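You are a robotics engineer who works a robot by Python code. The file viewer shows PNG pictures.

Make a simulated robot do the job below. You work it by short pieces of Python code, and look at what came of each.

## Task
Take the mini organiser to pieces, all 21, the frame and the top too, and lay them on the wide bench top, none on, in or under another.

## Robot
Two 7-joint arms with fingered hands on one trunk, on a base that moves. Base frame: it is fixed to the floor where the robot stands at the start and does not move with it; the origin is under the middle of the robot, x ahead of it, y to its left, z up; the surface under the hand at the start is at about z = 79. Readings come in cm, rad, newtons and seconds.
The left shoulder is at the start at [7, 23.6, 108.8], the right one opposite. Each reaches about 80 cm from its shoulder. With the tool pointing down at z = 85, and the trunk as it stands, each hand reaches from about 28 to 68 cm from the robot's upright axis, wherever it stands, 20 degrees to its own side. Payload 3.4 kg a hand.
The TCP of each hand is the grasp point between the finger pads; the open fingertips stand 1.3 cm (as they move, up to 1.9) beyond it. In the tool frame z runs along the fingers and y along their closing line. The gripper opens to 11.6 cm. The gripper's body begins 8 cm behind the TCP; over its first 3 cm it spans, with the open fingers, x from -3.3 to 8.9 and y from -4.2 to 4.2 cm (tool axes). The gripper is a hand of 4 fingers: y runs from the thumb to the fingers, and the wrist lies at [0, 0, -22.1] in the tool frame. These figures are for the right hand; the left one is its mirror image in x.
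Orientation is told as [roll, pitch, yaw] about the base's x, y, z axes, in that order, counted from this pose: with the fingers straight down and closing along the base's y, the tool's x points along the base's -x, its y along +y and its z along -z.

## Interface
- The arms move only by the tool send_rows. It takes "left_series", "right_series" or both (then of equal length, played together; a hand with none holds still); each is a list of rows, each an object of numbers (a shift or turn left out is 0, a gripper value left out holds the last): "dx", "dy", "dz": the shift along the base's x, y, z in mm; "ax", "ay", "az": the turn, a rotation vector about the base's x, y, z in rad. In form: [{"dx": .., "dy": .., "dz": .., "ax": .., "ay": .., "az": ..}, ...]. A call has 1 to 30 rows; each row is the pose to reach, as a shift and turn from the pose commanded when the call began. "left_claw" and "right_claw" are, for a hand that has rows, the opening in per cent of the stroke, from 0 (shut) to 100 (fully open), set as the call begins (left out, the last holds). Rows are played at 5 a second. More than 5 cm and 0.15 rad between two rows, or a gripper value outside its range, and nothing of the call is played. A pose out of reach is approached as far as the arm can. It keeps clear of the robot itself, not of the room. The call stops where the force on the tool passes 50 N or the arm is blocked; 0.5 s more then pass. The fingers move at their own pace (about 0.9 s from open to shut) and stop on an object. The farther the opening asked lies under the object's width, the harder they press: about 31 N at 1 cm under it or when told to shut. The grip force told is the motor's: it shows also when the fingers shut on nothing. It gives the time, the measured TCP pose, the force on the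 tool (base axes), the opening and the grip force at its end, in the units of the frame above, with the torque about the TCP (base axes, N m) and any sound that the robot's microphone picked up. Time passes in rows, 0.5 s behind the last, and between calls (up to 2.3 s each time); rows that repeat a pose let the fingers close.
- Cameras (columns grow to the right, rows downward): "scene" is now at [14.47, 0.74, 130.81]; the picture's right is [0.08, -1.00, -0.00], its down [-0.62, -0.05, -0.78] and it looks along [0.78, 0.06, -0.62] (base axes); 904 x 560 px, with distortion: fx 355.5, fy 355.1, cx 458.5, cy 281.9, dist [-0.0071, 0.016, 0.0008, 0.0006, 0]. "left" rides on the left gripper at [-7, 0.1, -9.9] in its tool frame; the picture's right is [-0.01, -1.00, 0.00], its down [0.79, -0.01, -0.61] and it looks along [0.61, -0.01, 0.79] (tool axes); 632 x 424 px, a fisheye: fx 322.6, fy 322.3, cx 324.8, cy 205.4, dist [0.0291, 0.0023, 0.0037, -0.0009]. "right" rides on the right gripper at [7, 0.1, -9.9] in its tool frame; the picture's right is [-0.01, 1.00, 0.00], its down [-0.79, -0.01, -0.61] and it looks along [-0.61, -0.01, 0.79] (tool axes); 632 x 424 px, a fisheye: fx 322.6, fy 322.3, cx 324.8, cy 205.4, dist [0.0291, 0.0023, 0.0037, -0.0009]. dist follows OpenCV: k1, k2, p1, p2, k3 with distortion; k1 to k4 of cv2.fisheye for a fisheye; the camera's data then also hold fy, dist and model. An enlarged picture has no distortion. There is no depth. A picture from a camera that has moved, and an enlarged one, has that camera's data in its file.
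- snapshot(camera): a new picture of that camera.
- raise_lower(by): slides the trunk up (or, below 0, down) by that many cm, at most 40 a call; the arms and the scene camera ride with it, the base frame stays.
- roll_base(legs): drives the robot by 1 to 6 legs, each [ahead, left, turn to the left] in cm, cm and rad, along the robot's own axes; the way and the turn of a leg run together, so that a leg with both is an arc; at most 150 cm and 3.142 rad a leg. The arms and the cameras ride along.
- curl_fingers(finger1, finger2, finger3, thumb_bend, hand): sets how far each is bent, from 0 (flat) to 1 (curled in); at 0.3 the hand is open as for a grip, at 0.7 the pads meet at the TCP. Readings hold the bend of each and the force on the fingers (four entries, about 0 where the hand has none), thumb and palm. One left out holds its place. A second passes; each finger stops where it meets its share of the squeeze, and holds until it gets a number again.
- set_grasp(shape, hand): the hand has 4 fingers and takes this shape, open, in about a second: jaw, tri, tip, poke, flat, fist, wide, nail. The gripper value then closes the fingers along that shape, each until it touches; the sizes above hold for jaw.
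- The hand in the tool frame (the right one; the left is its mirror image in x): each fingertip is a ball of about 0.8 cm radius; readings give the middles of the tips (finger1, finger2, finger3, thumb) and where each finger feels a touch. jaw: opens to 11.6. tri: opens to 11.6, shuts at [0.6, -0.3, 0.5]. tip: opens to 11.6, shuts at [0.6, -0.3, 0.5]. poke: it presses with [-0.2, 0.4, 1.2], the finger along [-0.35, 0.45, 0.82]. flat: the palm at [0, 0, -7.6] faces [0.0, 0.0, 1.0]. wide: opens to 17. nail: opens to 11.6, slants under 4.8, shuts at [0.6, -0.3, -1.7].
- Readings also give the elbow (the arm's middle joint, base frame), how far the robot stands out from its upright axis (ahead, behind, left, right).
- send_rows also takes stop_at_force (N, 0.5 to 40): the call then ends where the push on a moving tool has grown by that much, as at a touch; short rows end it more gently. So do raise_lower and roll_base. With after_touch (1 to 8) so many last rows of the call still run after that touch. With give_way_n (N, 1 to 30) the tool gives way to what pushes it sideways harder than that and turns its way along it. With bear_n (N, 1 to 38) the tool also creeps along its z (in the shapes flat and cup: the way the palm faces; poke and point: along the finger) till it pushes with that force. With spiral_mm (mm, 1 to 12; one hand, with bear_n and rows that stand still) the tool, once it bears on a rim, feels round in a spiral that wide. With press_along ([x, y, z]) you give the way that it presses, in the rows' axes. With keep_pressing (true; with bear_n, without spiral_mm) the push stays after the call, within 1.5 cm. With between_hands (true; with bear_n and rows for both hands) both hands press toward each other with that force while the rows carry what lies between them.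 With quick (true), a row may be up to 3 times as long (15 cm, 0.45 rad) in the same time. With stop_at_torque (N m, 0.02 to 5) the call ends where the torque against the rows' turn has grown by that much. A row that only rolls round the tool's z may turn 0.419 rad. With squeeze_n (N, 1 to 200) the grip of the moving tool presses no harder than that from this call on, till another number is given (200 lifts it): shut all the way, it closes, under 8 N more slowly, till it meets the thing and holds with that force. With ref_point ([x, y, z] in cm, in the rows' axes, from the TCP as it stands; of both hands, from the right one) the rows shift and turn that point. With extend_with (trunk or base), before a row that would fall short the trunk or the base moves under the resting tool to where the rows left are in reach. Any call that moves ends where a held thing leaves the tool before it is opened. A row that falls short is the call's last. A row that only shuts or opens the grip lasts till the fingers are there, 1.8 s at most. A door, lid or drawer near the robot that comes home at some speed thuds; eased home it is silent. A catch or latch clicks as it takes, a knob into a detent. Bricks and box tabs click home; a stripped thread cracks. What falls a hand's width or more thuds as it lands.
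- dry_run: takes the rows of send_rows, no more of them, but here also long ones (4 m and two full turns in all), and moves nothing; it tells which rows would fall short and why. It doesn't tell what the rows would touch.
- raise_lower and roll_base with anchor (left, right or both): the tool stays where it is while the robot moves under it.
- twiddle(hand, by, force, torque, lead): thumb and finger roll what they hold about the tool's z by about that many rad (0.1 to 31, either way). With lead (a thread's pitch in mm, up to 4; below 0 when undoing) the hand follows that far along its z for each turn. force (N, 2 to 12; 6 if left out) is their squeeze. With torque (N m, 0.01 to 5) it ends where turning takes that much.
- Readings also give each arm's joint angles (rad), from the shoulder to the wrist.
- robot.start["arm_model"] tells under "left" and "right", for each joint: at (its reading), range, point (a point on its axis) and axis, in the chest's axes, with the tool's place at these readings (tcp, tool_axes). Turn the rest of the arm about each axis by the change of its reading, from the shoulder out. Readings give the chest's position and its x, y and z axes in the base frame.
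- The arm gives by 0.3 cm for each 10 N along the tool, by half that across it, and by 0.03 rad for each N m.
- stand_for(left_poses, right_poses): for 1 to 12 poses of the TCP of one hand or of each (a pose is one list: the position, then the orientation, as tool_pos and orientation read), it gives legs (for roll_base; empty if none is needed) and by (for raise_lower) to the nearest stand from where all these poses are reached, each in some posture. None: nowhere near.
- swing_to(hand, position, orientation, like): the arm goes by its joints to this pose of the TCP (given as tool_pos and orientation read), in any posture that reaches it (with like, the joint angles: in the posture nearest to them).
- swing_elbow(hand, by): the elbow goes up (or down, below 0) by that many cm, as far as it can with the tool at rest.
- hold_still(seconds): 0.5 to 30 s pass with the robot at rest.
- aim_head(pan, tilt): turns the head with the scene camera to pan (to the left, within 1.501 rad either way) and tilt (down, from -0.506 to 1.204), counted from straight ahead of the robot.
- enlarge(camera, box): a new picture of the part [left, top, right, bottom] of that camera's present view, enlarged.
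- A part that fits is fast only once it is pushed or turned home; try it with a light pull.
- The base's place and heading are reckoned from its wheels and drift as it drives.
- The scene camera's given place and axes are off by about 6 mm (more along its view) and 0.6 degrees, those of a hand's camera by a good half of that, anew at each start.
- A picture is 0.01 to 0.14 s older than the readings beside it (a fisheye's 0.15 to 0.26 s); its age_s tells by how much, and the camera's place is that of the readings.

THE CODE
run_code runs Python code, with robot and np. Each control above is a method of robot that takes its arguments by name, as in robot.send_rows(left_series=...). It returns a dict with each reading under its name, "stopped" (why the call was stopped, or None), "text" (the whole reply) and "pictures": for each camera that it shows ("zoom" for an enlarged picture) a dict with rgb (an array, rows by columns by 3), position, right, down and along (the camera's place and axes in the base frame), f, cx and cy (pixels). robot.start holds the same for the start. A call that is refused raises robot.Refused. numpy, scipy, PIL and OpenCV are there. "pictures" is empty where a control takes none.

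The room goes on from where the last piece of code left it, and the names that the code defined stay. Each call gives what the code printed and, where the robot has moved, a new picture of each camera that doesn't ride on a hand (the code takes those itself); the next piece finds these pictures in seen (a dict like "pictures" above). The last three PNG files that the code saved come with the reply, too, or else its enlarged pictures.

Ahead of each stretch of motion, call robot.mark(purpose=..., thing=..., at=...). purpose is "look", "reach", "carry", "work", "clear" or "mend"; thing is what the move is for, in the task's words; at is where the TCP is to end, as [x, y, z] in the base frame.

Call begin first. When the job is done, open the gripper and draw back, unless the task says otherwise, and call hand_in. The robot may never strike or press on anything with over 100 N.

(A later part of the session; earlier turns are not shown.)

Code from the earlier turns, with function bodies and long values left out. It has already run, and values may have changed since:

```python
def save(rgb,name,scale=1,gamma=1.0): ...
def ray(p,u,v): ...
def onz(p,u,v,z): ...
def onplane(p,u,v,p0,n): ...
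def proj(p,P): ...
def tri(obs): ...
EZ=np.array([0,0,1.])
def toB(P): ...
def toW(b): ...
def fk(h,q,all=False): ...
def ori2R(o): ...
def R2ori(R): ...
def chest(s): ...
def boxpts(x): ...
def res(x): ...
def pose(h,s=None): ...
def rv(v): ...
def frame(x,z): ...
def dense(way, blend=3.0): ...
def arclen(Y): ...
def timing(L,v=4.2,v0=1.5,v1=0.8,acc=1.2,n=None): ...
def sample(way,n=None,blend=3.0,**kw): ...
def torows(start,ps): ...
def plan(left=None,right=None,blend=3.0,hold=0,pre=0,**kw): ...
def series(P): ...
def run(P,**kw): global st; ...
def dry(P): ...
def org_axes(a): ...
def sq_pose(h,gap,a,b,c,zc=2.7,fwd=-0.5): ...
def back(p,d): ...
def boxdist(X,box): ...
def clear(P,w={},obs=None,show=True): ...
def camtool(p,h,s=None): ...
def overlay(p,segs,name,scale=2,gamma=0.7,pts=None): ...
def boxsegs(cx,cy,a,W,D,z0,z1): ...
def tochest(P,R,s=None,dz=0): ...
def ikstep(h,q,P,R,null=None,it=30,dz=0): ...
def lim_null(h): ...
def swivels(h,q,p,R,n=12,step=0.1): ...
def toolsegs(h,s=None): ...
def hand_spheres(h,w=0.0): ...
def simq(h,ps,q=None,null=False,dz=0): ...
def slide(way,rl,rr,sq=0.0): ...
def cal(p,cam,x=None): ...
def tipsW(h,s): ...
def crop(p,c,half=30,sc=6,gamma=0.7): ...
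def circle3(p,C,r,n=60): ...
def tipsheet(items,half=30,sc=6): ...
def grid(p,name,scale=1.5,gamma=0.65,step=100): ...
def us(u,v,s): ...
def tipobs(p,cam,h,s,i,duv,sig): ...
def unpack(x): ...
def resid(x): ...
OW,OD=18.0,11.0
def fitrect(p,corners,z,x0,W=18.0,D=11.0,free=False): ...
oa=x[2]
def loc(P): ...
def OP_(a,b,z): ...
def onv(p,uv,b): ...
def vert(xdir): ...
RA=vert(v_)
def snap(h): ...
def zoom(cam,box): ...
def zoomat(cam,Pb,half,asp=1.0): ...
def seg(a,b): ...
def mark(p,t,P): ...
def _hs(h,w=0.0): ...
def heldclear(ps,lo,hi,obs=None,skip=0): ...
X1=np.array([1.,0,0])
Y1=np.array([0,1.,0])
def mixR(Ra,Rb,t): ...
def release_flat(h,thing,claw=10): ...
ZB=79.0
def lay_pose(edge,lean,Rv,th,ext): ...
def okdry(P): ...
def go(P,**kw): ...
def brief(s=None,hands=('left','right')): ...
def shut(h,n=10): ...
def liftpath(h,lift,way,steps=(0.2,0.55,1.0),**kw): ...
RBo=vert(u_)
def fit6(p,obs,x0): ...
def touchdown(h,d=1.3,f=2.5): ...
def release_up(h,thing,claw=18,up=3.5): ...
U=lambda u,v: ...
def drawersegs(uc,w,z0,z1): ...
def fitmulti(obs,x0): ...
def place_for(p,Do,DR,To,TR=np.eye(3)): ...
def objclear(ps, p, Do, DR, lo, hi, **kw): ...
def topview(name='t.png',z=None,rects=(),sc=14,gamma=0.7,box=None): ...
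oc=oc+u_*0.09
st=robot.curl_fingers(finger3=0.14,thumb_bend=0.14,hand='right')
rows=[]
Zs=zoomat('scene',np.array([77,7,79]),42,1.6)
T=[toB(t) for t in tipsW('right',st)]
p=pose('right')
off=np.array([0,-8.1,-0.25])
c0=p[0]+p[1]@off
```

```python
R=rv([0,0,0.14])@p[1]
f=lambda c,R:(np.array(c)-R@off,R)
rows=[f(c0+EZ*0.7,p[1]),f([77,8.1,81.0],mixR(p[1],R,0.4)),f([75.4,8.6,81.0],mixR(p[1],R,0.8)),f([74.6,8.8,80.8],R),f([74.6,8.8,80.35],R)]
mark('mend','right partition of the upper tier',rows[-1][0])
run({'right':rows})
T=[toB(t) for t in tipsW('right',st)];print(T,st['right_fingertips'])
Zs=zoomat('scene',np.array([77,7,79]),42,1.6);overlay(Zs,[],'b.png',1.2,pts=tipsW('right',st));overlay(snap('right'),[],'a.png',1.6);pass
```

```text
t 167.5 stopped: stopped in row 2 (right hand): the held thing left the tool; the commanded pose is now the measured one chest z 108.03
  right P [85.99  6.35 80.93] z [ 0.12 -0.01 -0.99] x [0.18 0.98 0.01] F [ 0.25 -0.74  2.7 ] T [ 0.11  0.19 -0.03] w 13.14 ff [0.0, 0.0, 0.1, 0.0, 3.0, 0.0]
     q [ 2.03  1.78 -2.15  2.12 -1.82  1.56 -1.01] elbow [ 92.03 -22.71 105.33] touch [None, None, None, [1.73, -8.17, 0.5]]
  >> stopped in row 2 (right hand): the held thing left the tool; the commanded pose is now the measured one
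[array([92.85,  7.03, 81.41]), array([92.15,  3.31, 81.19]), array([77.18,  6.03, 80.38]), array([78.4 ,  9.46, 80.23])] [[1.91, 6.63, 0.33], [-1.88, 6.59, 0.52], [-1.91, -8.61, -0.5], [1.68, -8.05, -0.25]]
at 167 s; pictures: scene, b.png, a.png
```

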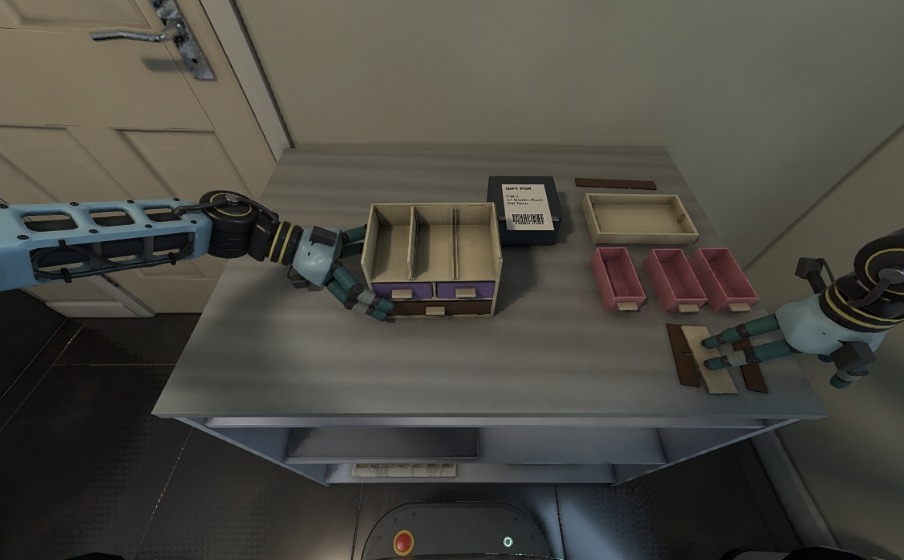

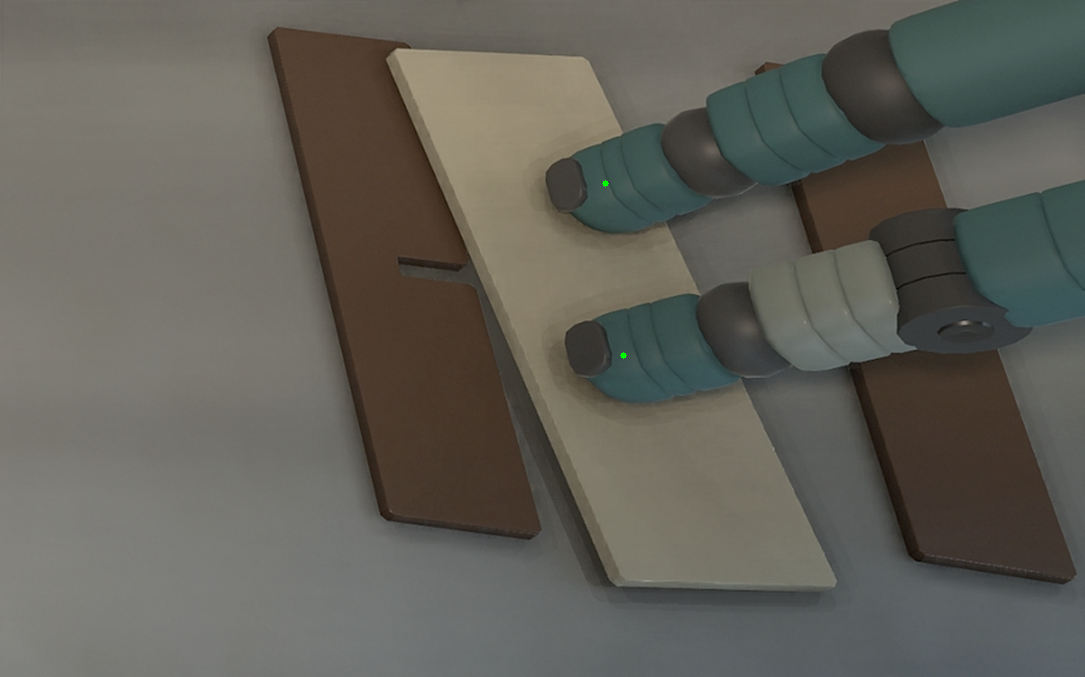

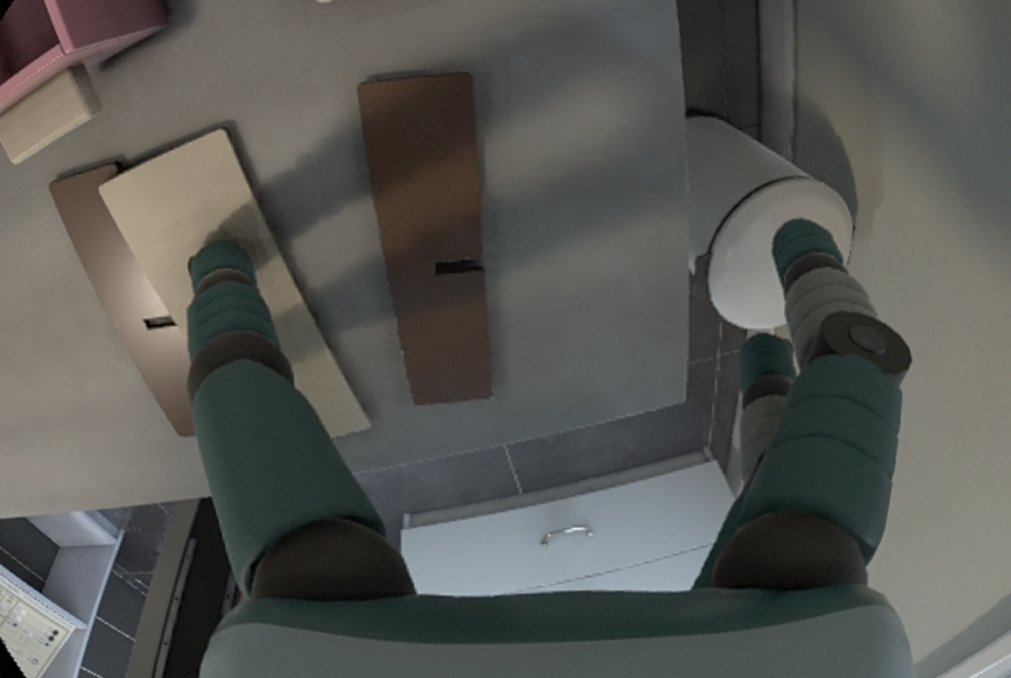

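```python
p=pose('right')
run({'right':[(p[0]+EZ*0.8,p[1])]})
T=[toB(t) for t in tipsW('right',st)];print(T,st['right_fingertips'],st['right_bend'])
if st['stopped'] is None:
    p=pose('right');off=np.mean(np.array(st['right_fingertips'])[2:],0);print(off)
    rows=[f([77,8.3,81.0],mixR(p[1],R,0.4)),f([75.5,8.9,81.0],mixR(p[1],R,0.8)),f([74.8,9.2,80.8],R),f([74.8,9.2,80.32],R)]
    run({'right':rows})
    T=[toB(t) for t in tipsW('right',st)];print(T,st['right_fingertips'])
Zs=zoomat('scene',np.array([77,7,79]),42,1.6);overlay(Zs,[],'b.png',1.2,pts=tipsW('right',st));overlay(snap('right'),[],'a.png',1.6);pass
```

```text
t 168.3 stopped: None chest z 108.03
  right P [85.99  6.44 81.51] z [ 0.12 -0.02 -0.99] x [0.18 0.98 0.  ] F [-0.54 -0.54  0.7 ] T [ 0.    0.   -0.01] w 13.09 ff [0.1, 0.0, 0.0, 0.0, 0.1, 0.0]
     q [ 2.04  1.78 -2.13  2.13 -1.81  1.59 -1.01] elbow [ 92.03 -22.71 105.33] touch None
[array([92.85,  7.12, 82.01]), array([92.15,  3.39, 81.8 ]), array([77.18,  6.11, 80.93]), array([78.5 ,  9.48, 80.67])] [[1.91, 6.63, 0.33], [-1.88, 6.59, 0.52], [-1.91, -8.61, -0.5], [1.64, -7.96, -0.14]] [0.3, 0.3, 0.06, 0.0]
[-0.14 -8.29 -0.32]
t 169.8 stopped: None chest z 108.03
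  right P [83.24  9.06 81.13] z [ 0.12  0.   -0.99] x [0.04 1.   0.01] F [-0.41  0.59  0.3 ] T [0.   0.01 0.01] w 13.09 ff [0.0, 0.0, 0.0, 0.0, 0.0, 0.1]
     q [ 2.    1.64 -2.15  2.11 -1.78  1.51 -1.03] elbow [ 91.81 -19.11 106.78] touch None
[array([89.93, 10.7 , 81.59]), array([89.76,  6.92, 81.38]), array([74.56,  7.5 , 80.6 ]), array([75.39, 11.03, 80.34])] [[1.91, 6.63, 0.33], [-1.88, 6.59, 0.52], [-1.91, -8.61, -0.5], [1.64, -7.96, -0.14]]
at 170 s; pictures: scene, b.png, a.png
```

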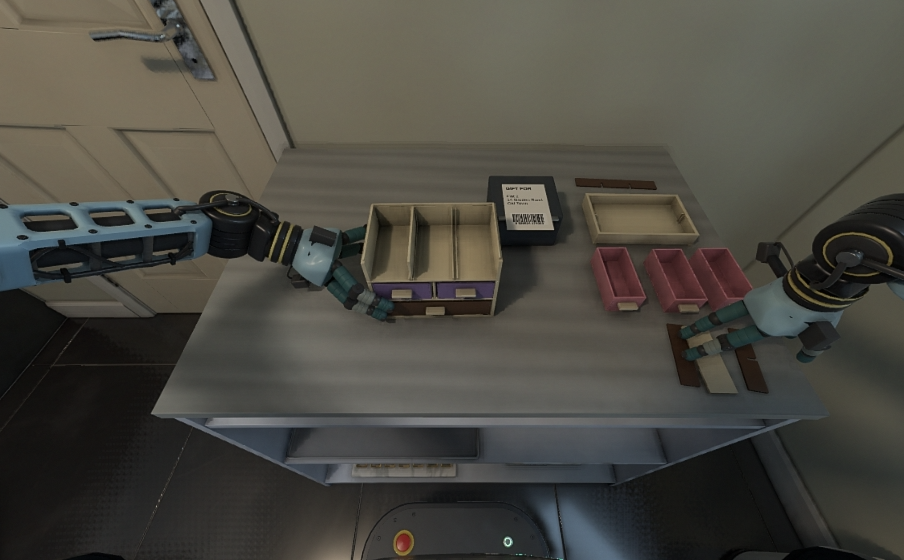

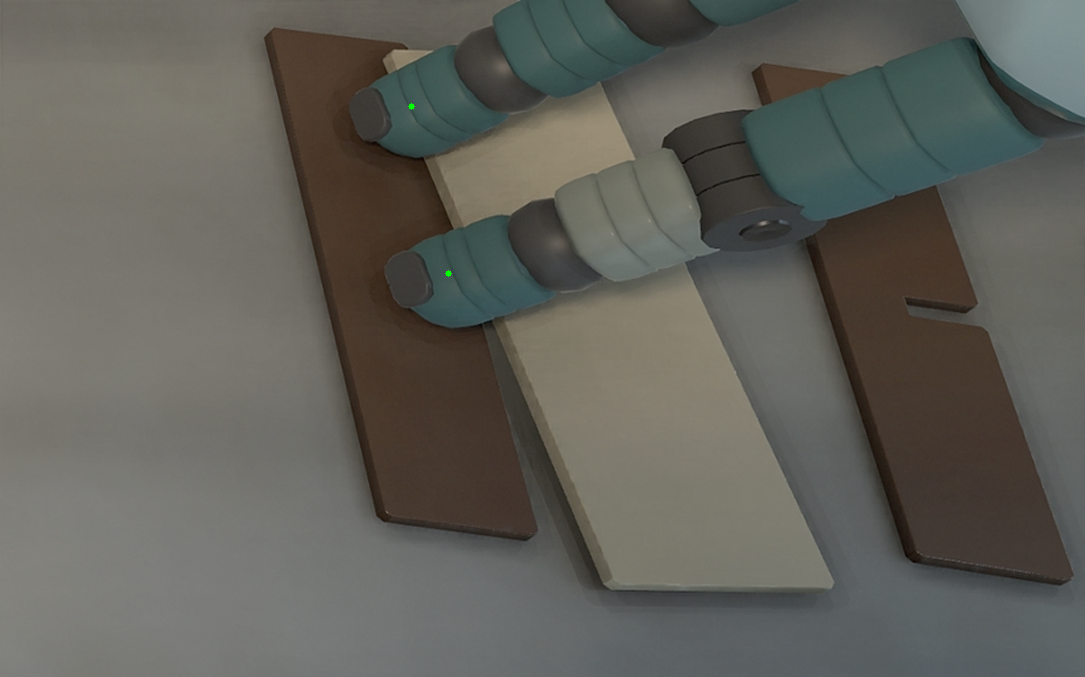

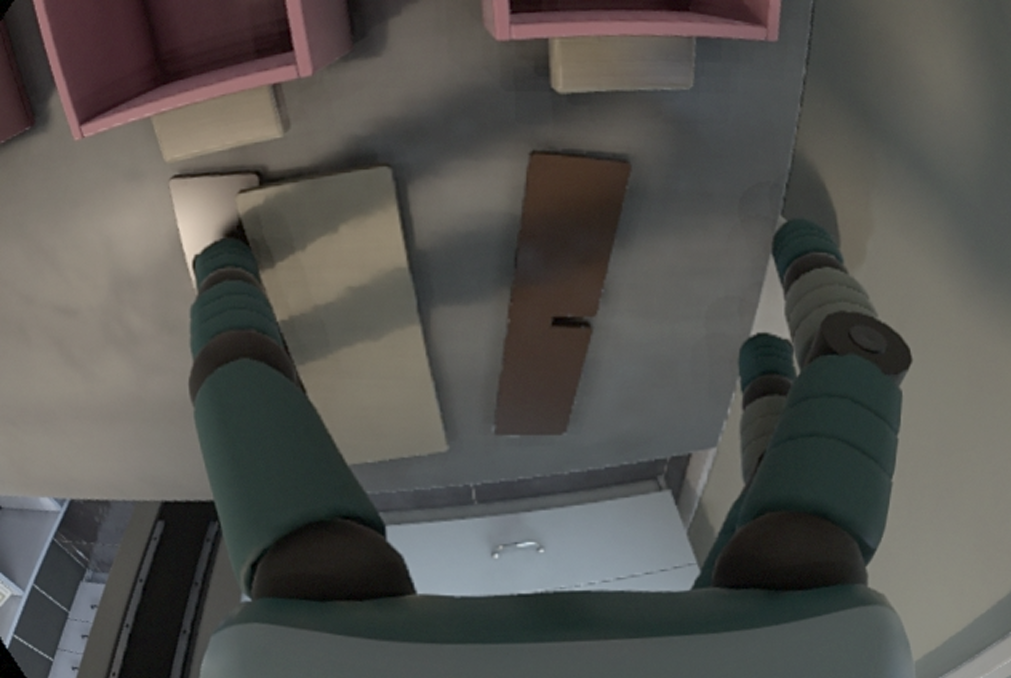

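```python
p=pose('right')
rows=[(p[0]+np.array(d),p[1]) for d in [(-0.1,0,-0.17),(0.25,0,-0.19),(0.6,0,-0.19),(0.95,0,-0.19),(1.3,0,-0.19)]]
run({'right':rows})
T=[toB(t) for t in tipsW('right',st)];print(T)
Zs=zoomat('scene',np.array([77,7,79]),42,1.6);overlay(Zs,[],'b.png',1.2);overlay(snap('right'),[],'a.png',1.6);pass
```

```text
t 171.4 stopped: None chest z 108.03
  right P [84.53  8.93 80.98] z [ 0.12  0.   -0.99] x [0.04 1.   0.01] F [0.79 0.66 1.3 ] T [0.03 0.07 0.01] w 12.89 ff [0.0, 0.1, 0.0, 0.1, 0.7, 0.1]
     q [ 2.    1.66 -2.14  2.08 -1.78  1.51 -1.08] elbow [ 92.17 -19.99 106.91] touch [None, None, None, [1.71, -7.84, 0.74]]
[array([91.23, 10.57, 81.43]), array([91.06,  6.78, 81.21]), array([75.85,  7.37, 80.47]), array([76.87, 10.95, 80.14])]
at 172 s; pictures: scene, b.png, a.png
```

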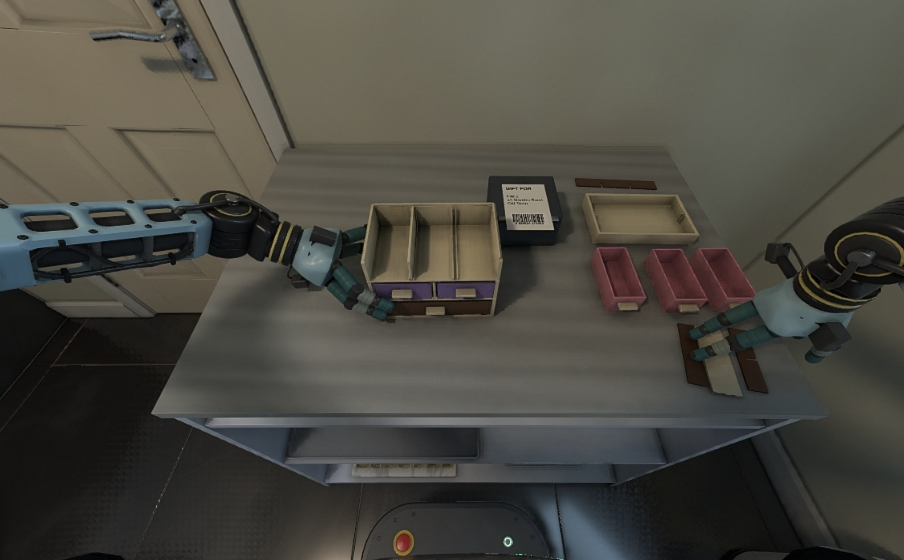

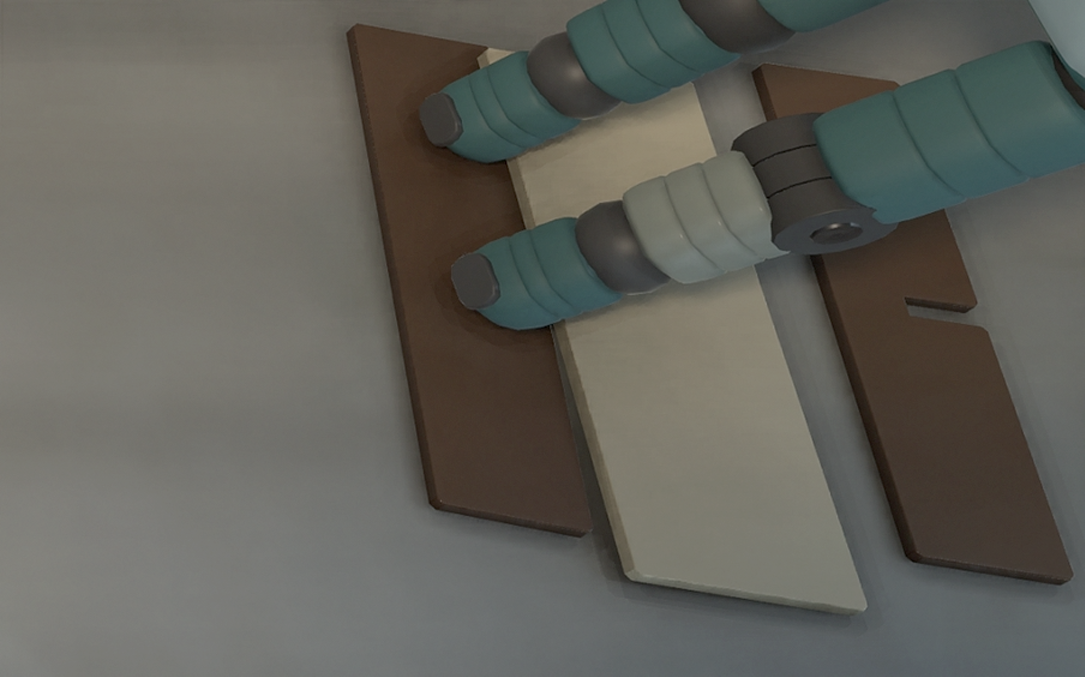

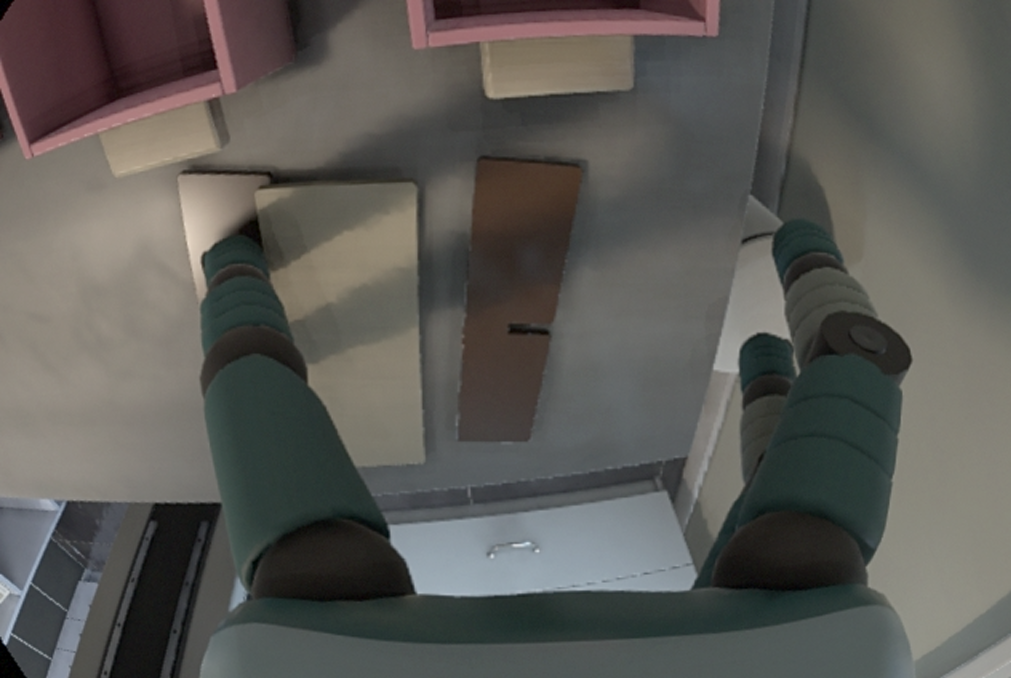

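```python
p=pose('right');offT=np.array(st['right_fingertips'][3]);c0=p[0]+p[1]@offT
R=rv([0.075,0,0])@p[1]
print(c0-R@offT+R@np.array(st['right_fingertips'][2]))
rows=[(c0+np.array([-0.1,0,-0.03])-R@offT,R)]+[(c0+np.array([-3.4*t,0.25*t,-0.06])-R@offT,R) for t in (0.15,0.45,0.8,1.0)]
mark('mend','second short divider of the top',rows[-1][0])
run({'right':rows})
T=[toB(t) for t in tipsW('right',st)];print(T)
Zs=zoomat('scene',np.array([77,7,79]),42,1.6);overlay(Zs,[],'b.png',1.2);overlay(snap('right'),[],'a.png',1.6);pass
```

```text
[75.85  7.36 80.2 ]
t 173.5 stopped: None chest z 108.03
  right P [81.19  9.17 80.83] z [ 0.12  0.08 -0.99] x [0.04 1.   0.08] F [0.35 0.08 3.2 ] T [0.05 0.24 0.  ] w 12.78 ff [0.0, 0.0, 0.1, 0.1, 3.0, 0.0]
     q [ 1.97  1.66 -2.13  2.2  -1.84  1.45 -0.94] elbow [ 92.29 -19.55 106.66] touch [None, None, None, [1.66, -7.75, 0.68]]
[array([87.88, 10.77, 81.41]), array([87.71,  7.01, 80.91]), array([72.51,  7.66, 80.19]), array([73.73, 11.27, 80.04])]
at 174 s; pictures: scene, b.png, a.png
```

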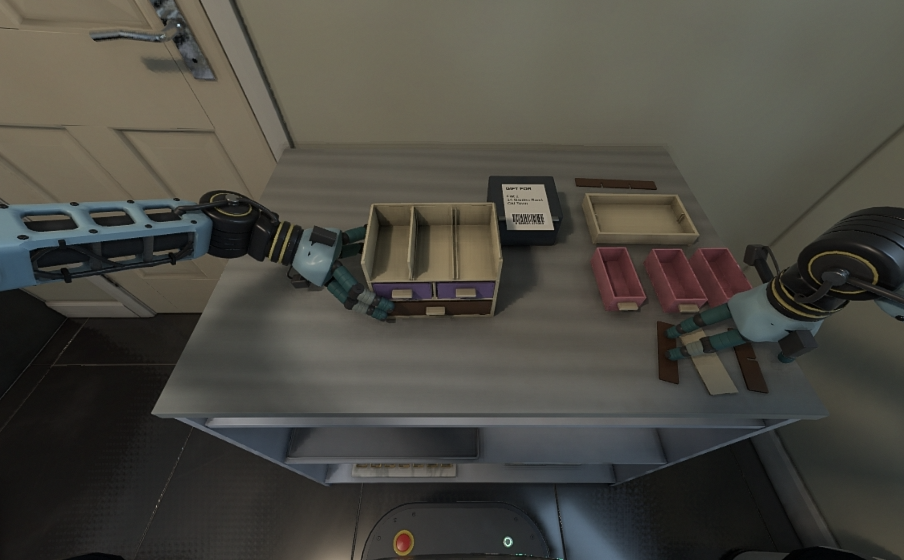

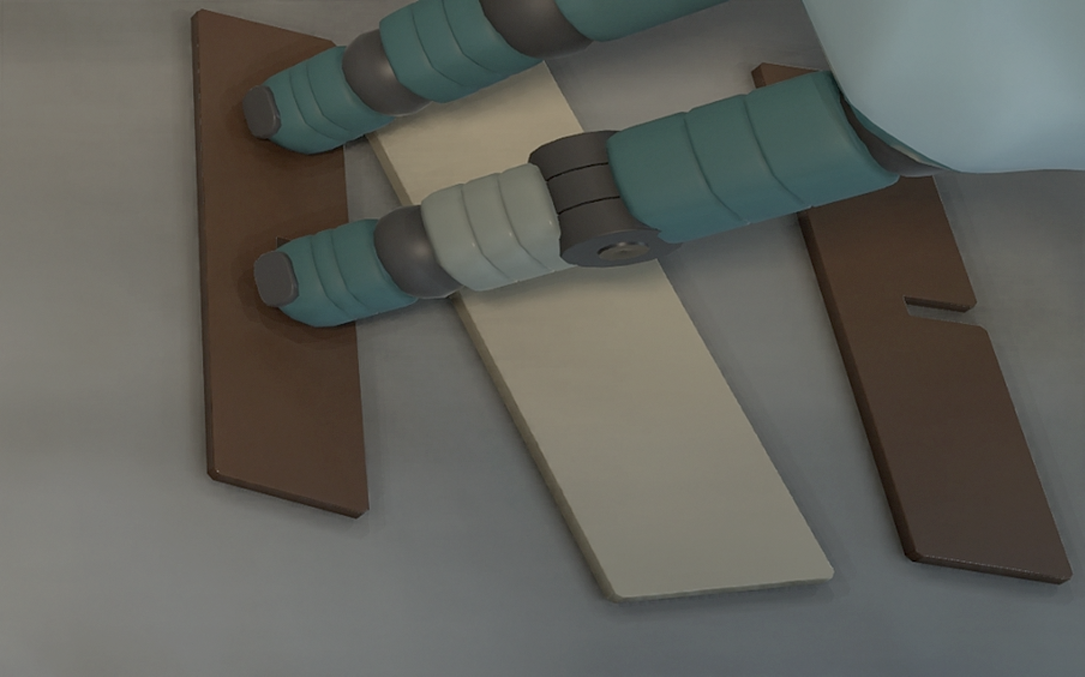

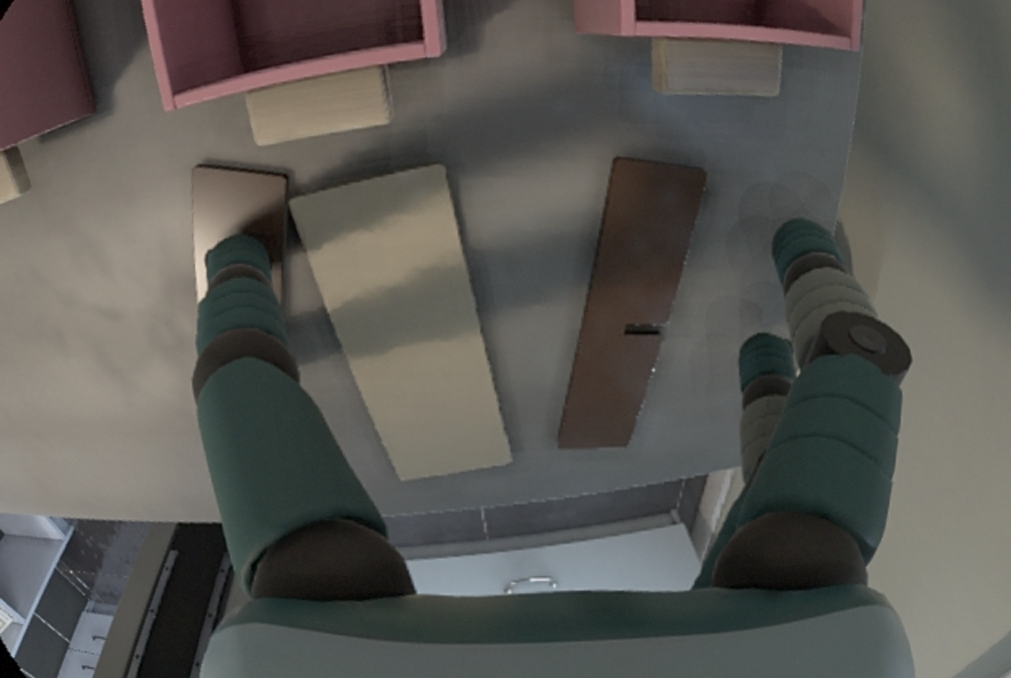

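```python
p=pose('right');offT=np.array(st['right_fingertips'][3]);c0=p[0]+p[1]@offT
rows=[]
for t in (0.3,0.7,1.0):
    R=rv([0,0,0.17*t])@p[1];rows.append((c0+np.array([-1.6*t,-0.5*t,0])-R@offT,R))
run({'right':rows})
p=pose('right');mark('clear','second short divider of the top',p[0]+EZ*5)
run({'right':[(p[0]+EZ*t,p[1]) for t in (0.8,2.5,5)]})
overlay(snap('right'),[],'a.png',1.6);topview();pass
```

```text
t 178.0 stopped: None chest z 108.03
  right P [79.65  9.87 80.67] z [ 0.1   0.09 -0.99] x [-0.13  0.99  0.08] F [0.68 0.38 2.9 ] T [ 0.02  0.16 -0.01] w 12.79 ff [0.1, 0.1, 0.0, 0.1, 2.5, 0.0]
     q [ 1.95  1.61 -2.13  2.21 -1.83  1.42 -1.07] elbow [ 92.01 -18.67 107.12] touch [None, None, None, [1.71, -7.59, 0.71]]
t 179.3 stopped: None chest z 108.03
  right P [79.69  9.93 85.6 ] z [ 0.11  0.1  -0.99] x [-0.13  0.99  0.08] F [ 0.6  -0.13 -0.1 ] T [-0.01  0.01 -0.01] w 12.72 ff [0.0, 0.1, 0.0, 0.1, 0.0, 0.0]
     q [ 2.    1.63 -2.01  2.23 -1.74  1.56 -1.09] elbow [ 92.12 -19.1  107.59] touch None
at 179 s; pictures: scene, a.png, t.png
```

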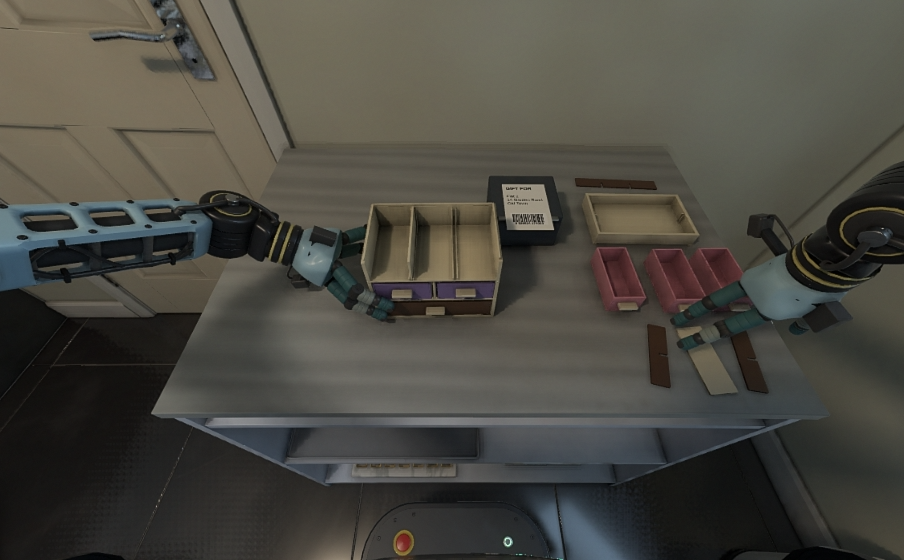

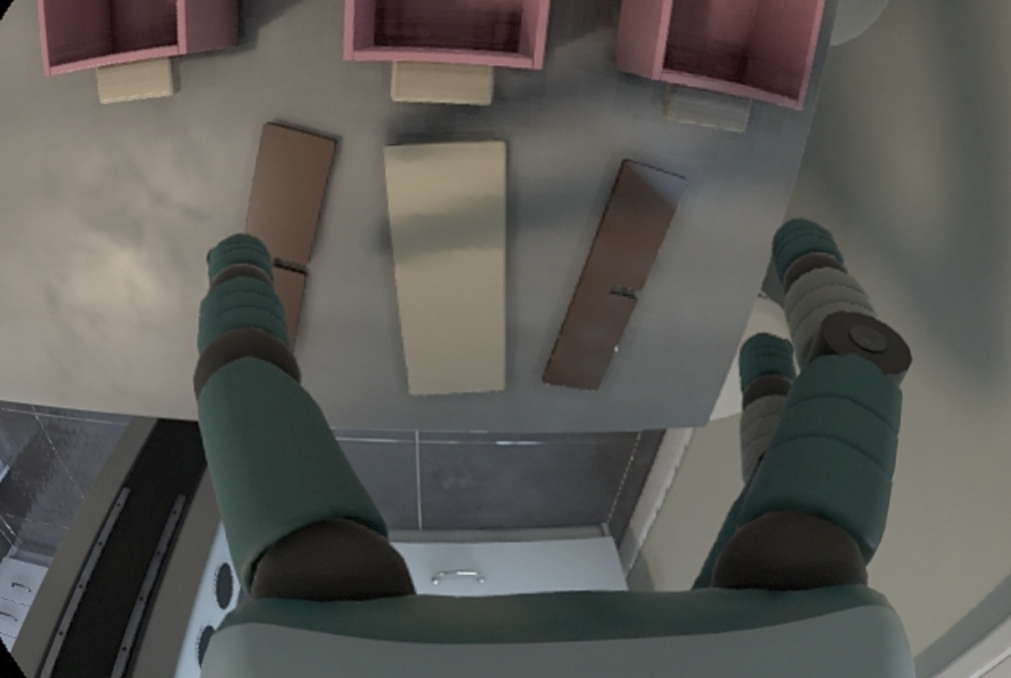

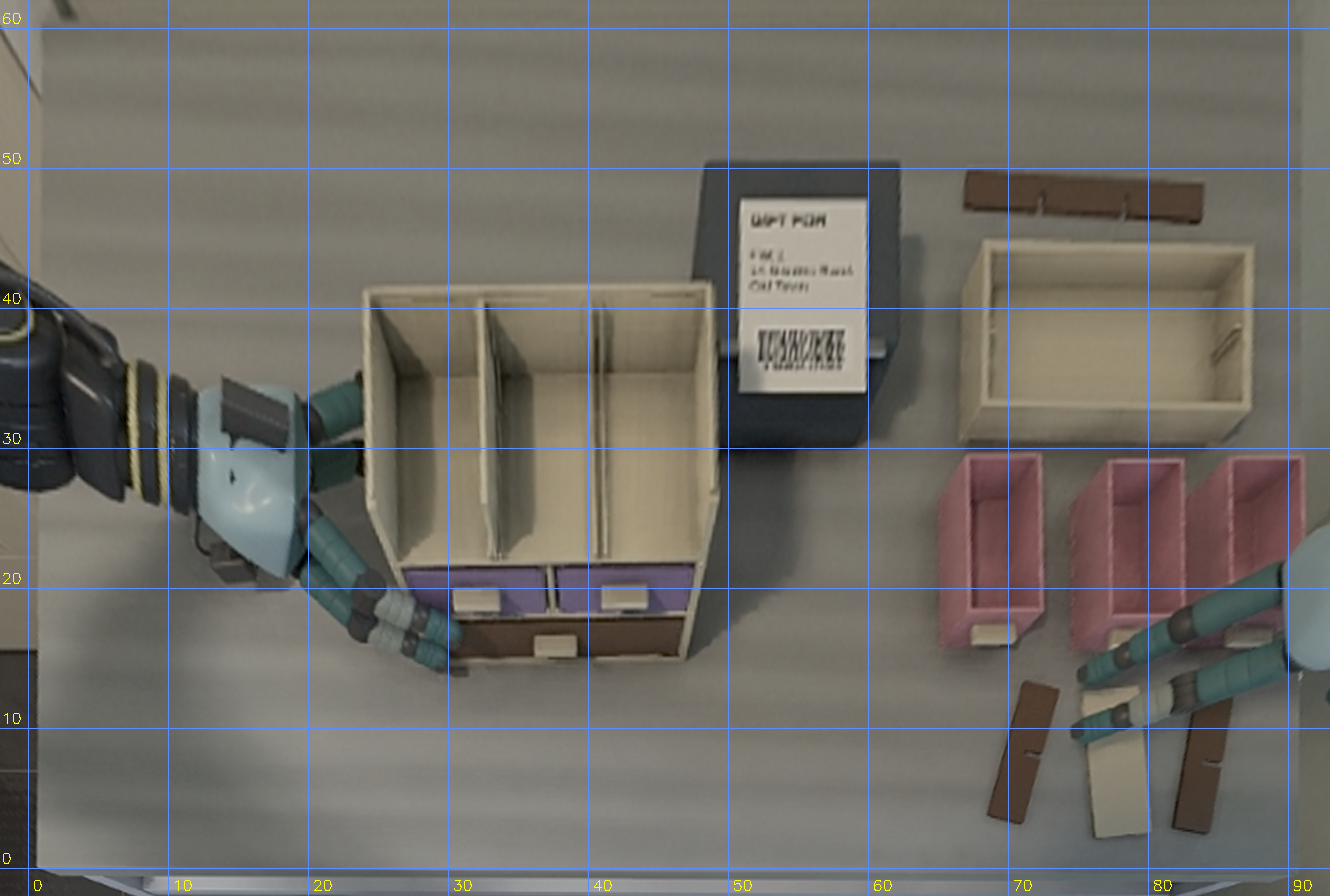

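```python
G=(OP_(-2.95,-0.28,92.3),RA);p=pose('right')
P=plan(right=[(np.array([66,13,96]),mixR(p[1],RA,0.6)),(np.array([48,18.5,99.5]),RA),(G[0]+EZ*6.5,RA),G],blend=2.5,v1=0.5,acc=0.8)
clear({'right':P['right'][:-4]},{'right':2.2})
mark('reach','left partition of the upper tier',G[0]);go(P,right_claw=19)
print(pose('right')[0]-G[0],st['right_fingertips'])
shut('right',12)
assert min(st['right_finger forces'][i] for i in (0,1,2,4))>4
p=pose('right');ext=p[0][2]-88.8
LP=lay_pose((51.8,20),X1,vert(Y1),np.radians(40),ext);print(LP[0])
P=liftpath('right',5.3,[(p[0]+EZ*7,p[1]),(np.array([53,20,99]),mixR(p[1],LP[1],0.4)),(LP[0]+np.array([2,0,7]),LP[1]),LP],steps=(0.1,0.33,0.65,1.0))
clear({'right':P['right'][3:]},{'right':0});c=heldclear(P['right'],(-5.2,-0.15,-0.5),(5.2,0.15,ext),skip=3);print(okdry(P))
z=LP[1][:,2];clear({'right':[LP,(LP[0]+EZ*0.5-z*0.5,LP[1]),(LP[0]+EZ*1.2-z*4,LP[1])]},{'right':1.3})
```

```text
clear {'right:bench': (5.86, 0), 'right:org': (3.04, 13), 'right:pink1': (3.36, 0), 'right:pink2': (3.89, 0), 'right:pink3': (5.72, 1), 'hands': (8.2, 13)}
t 184.5 stopped: None chest z 107.94
  right P [34.73 19.88 92.41] z [ 0.  0. -1.] x [-0.03  1.    0.  ] F [ 0.38 -0.68  0.3 ] T [ 0.04  0.02 -0.01] w 2.04 ff [0.0, 0.1, 0.1, 0.0, 0.0, 0.0]
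     q [ 1.92 -0.   -1.81  1.24 -1.17  1.47 -0.42] elbow [ 61.89   5.49 116.78] touch None
[-0.04  0.21  0.11] [[1.95, 1.94, 0.54], [-1.84, 1.85, 0.47], [-1.97, -1.82, 0.51], [1.81, -1.87, 0.46]]
t 185.9 stopped: None chest z 107.94
  right P [34.73 19.87 92.4 ] z [ 0.  0. -1.] x [-0.03  1.    0.  ] F [-0.63 -0.51  0.3 ] T [-0.02 -0.   -0.01] w 0.0 ff [11.5, 12.0, 11.7, 0.0, 11.7, 0.2]
     q [ 1.92 -0.   -1.81  1.24 -1.17  1.47 -0.42] elbow [ 61.89   5.49 116.78] touch [[1.91, 0.32, 0.33], [-1.88, 0.16, 0.55], [-1.88, -0.06, 0.5], [1.77, 0.02, 0.42]]
[54.11 20.   82.  ]
clear {'right:bench': (1.02, 14), 'right:printer': (2.06, 14), 'right:label': (1.5, 14), 'right:org': (2.84, 0), 'right:pink3': (3.97, 14), 'hands': (8.6, 0)}
held clear {'bench': (0.15, 17.0), 'printer': (4.7, 13.5), 'label': (1.15, 13.5), 'org': (0.68, 3.0)}
True
clear {'right:bench': (0.6, 0), 'right:printer': (2.06, 0), 'right:label': (1.5, 0), 'right:org': (4.95, 0), 'right:pink3': (3.55, 2), 'hands': (19.8, 0)}
at 186 s; pictures: scene
```

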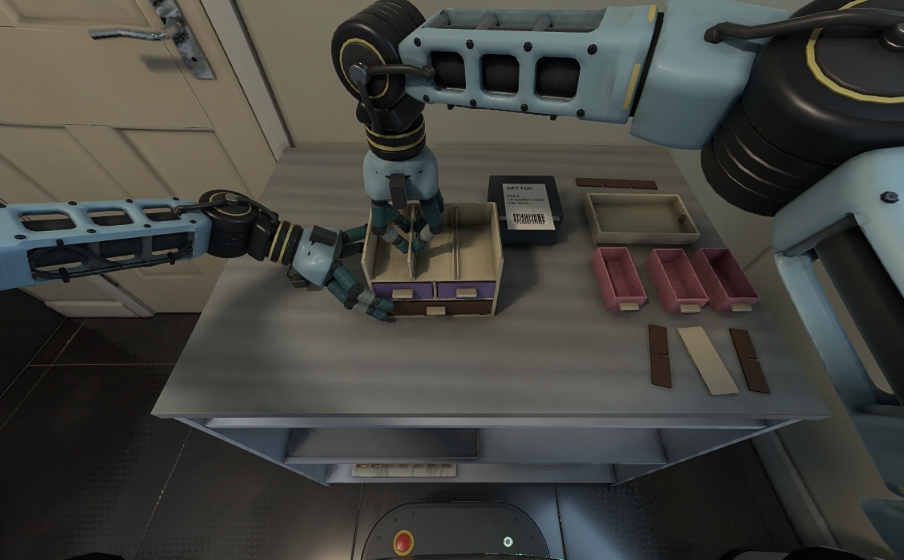

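```python
LP=lay_pose((51.8,19.7),X1,vert(Y1),np.radians(40),ext)
P=liftpath('right',5.3,[(p[0]+EZ*7,p[1]),(np.array([53.5,18.5,99]),mixR(p[1],LP[1],0.4)),(LP[0]+np.array([2,-1.2,6]),LP[1]),LP],steps=(0.1,0.33,0.65,1.0))
clear({'right':P['right'][3:]},{'right':0});c=heldclear(P['right'],(-5.2,-0.15,-0.5),(5.2,0.15,ext),skip=4)
mark('carry','left partition of the upper tier',LP[0]);go(P)
def release_flat(h,thing,claw=22,side=(0,0,0)):
    p=pose(h);z=p[1][:,2];hz=np.array([-z[0],-z[1],0]);hz/=np.linalg.norm(hz)
    w=[(p[0]+EZ*0.1,p[1]),(p[0]+hz*1.2+EZ*0.3,p[1]),(p[0]+hz*2.4+EZ*1.8+np.array(side)*0.5,p[1]),(p[0]+hz*3.2+EZ*4.2+np.array(side),p[1])]
    clear({h:w},{h:claw*0.116})
    mark('clear',thing,w[-1][0]);return run({h:w},**{h+'_claw':claw})
release_flat('right','left partition of the upper tier',claw=18,side=(0,-1,0))
overlay(snap('right'),[],'a.png',1.4)
sg=boxsegs(oc[0],oc[1],oa,OW,OD,88.3,92.85)
Zs=zoomat('scene',OP_(4,0,88),70,1.6);overlay(Zs,sg,'b.png',1.5);pass
```

```text
clear {'right:bench': (1.02, 13), 'right:printer': (2.28, 13), 'right:label': (1.5, 13), 'right:org': (2.84, 0), 'right:pink3': (3.97, 13), 'hands': (8.6, 0)}
held clear {'bench': (0.15, 16.0), 'label': (2.02, 13.5), 'org': (2.11, 4.0)}
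t 190.3 stopped: None chest z 108.41
  right P [54.35 19.59 81.97] z [-0.65  0.   -0.76] x [ 0.01  1.   -0.  ] F [ 0.23 -0.52  0.  ] T [-0.01  0.    0.  ] w 0.0 ff [10.9, 11.8, 11.8, 0.0, 11.0, 0.0]
     q [ 1.49  1.03 -1.76  1.77 -1.03  0.9  -1.1 ] elbow [ 86.81  -4.33 106.6 ] touch [[1.88, 0.34, 0.39], [-1.91, 0.25, 0.45], [-1.94, -0.1, 0.54], [1.85, 0.0, 0.4]]
clear {'right:bench': (0.4, 0), 'right:printer': (2.48, 0), 'right:label': (1.73, 0), 'right:org': (4.86, 0), 'right:pink3': (1.69, 2), 'hands': (19.6, 0)}
t 192.6 stopped: None chest z 108.41
  right P [57.18 18.53 86.2 ] z [-0.65 -0.   -0.76] x [ 0.01  1.   -0.01] F [ 0.84 -0.33  0.2 ] T [-0.05 -0.04 -0.01] w 2.1 ff [0.1, 0.1, 0.0, 0.0, 0.0, 0.1]
     q [ 1.55  1.15 -1.71  1.84 -1.    1.02 -1.09] elbow [ 88.21  -6.88 107.74] touch None
at 193 s; pictures: scene, a.png, b.png
```

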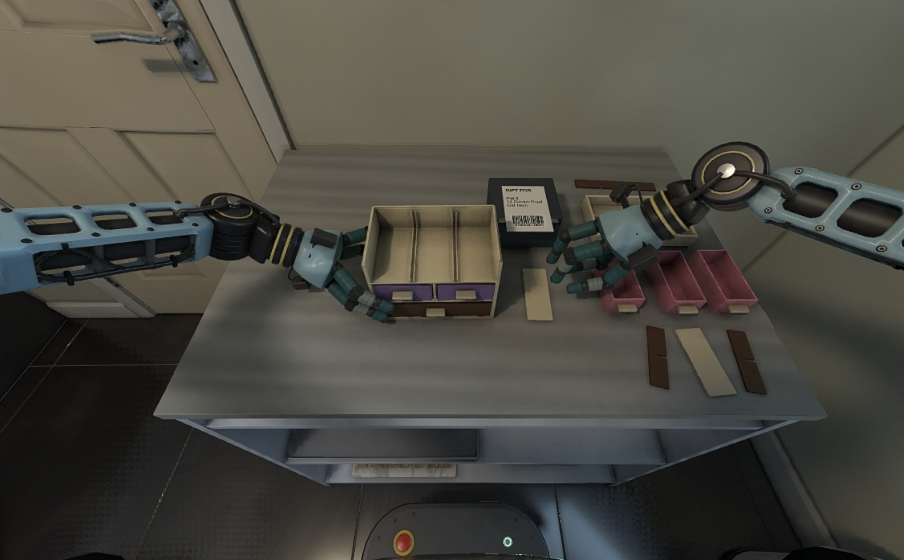

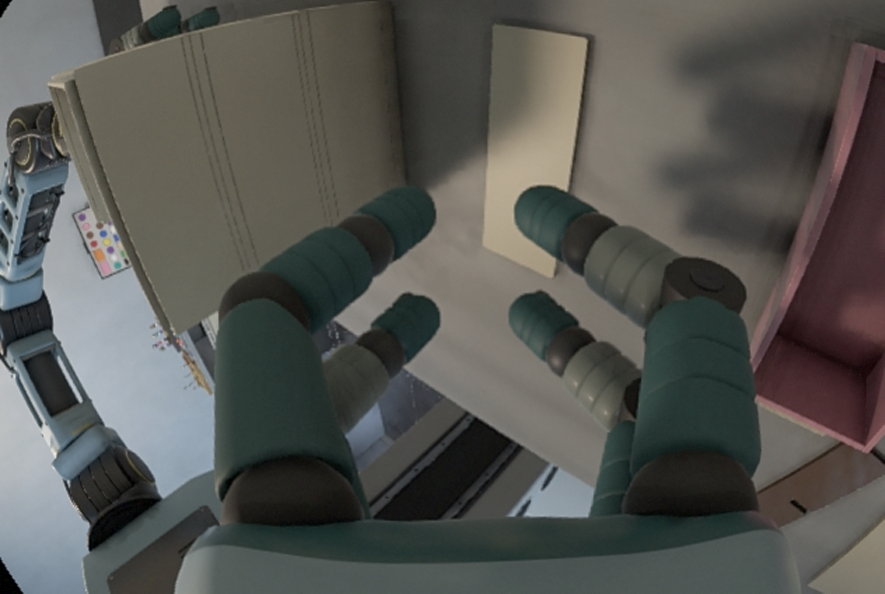

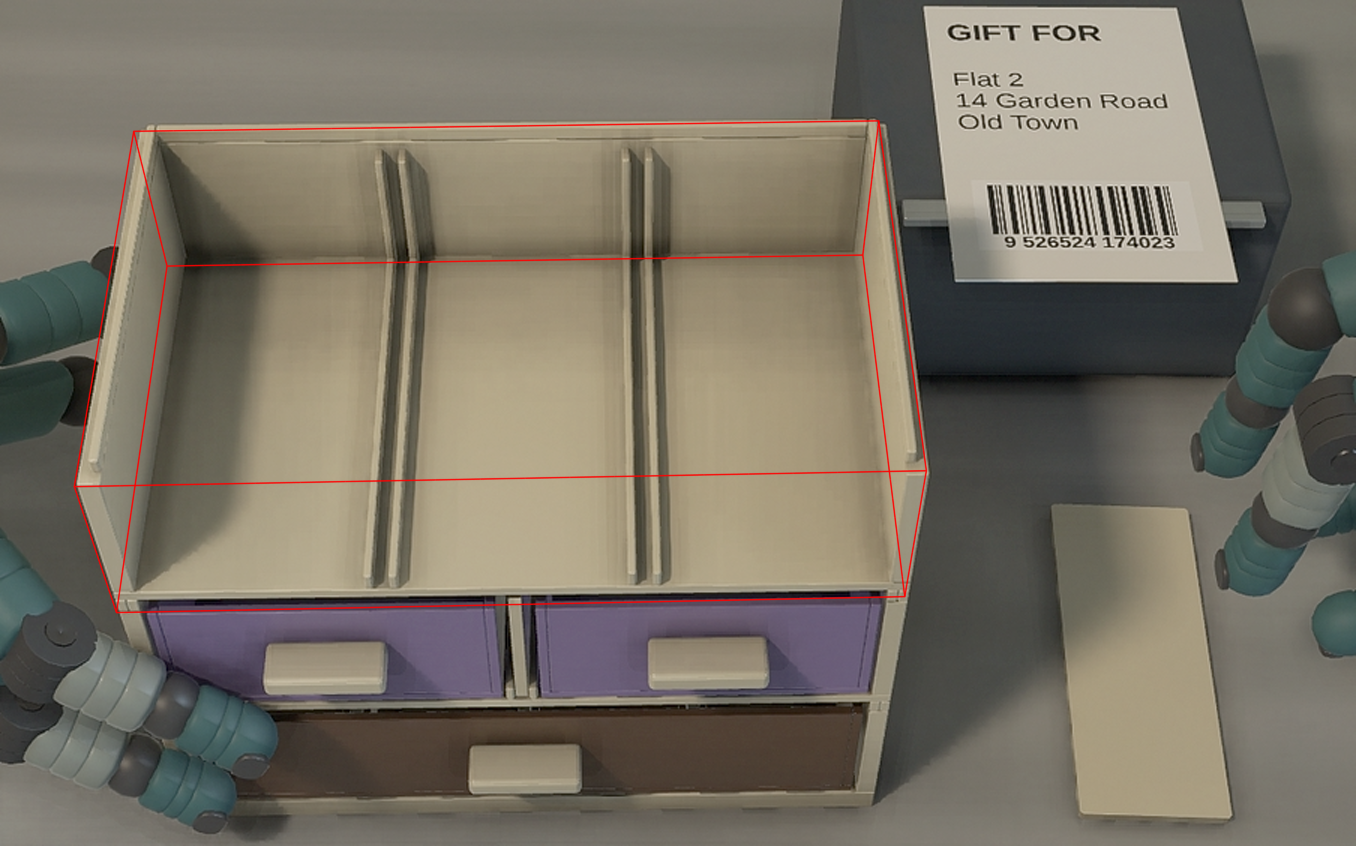

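```python
G=(OP_(2.95,5.2,92.3),RBo);p=pose('right')
P=plan(right=[(np.array([56,19,95]),mixR(p[1],RBo,0.45)),(np.array([47,23,99.5]),RBo),(G[0]+EZ*6.5,RBo),G],blend=2.5,v1=0.5,acc=0.8)
clear({'right':P['right'][:-4]},{'right':2.8});clear({'right':P['right'][-1:]},{'right':2.8})
mark('reach','upper tier of the frame',G[0]);go(P,right_claw=24)
print(pose('right')[0]-G[0])
shut('right',24)
mark('carry','upper tier of the frame',G[0]+EZ*2)
p=pose('right');G3=p
run({'right':[(p[0]+EZ*t,p[1]) for t in (0.3,0.6,1.0,1.5,2.1)]},stop_at_force=8)
print(st['left_force'])
Zs=zoomat('scene',OP_(0,0,89),62,1.6);overlay(Zs,[],'b.png',1.5);overlay(snap('right'),[],'a.png',1.4);pass
```

```text
clear {'right:bench': (4.98, 0), 'right:label': (5.04, 0), 'right:org': (3.15, 15), 'right:pink3': (3.52, 0), 'hands': (13.4, 15)}
clear {'right:org': (-2.55, 0), 'hands': (8.7, 0)}
t 198.2 stopped: None chest z 108.32
  right P [40.65 25.26 92.18] z [-0. -0. -1.] x [ 1.    0.02 -0.  ] F [-0.4   0.91  0.6 ] T [0.01 0.03 0.01] w 2.86 ff [0.1, 0.0, 0.0, 0.0, 0.0, 0.0]
     q [ 1.9   0.09 -1.87  1.14 -1.16  1.47  0.96] elbow [ 64.65   5.4  116.26] touch None
[ 0.12 -0.04 -0.12]
t 200.0 stopped: None chest z 108.32
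  right P [40.66 25.27 92.13] z [ 0.  0. -1.] x [1.   0.03 0.  ] F [ 0.55  0.86 -0.2 ] T [-0.04  0.01  0.  ] w 0.15 ff [22.3, 21.5, 20.6, 0.0, 23.4, 0.0]
     q [ 1.9   0.09 -1.87  1.14 -1.16  1.47  0.95] elbow [ 64.44   5.94 116.43] touch [[1.85, 0.31, 0.43], [-1.9, 0.2, 0.37], [-1.87, -0.36, 0.36], [1.93, -0.22, 0.43]]
t 201.7 stopped: None chest z 108.32
  right P [40.8 25.3 94.3] z [ 0.  0. -1.] x [1.   0.03 0.  ] F [ 0.41 -0.05 -1.9 ] T [ 0.07 -0.06  0.01] w 0.16 ff [22.9, 22.9, 22.2, 0.0, 23.4, 0.0]
     q [ 1.93  0.09 -1.85  1.12 -1.15  1.51  0.95] elbow [ 64.44   5.58 117.02] touch [[1.91, 0.32, 0.35], [-1.94, 0.15, 0.48], [-1.91, -0.28, 0.36], [1.9, -0.29, 0.32]]
  >> heard: pop
[1.9, 0.5, 0.1]
at 202 s; pictures: scene, b.png, a.png
```

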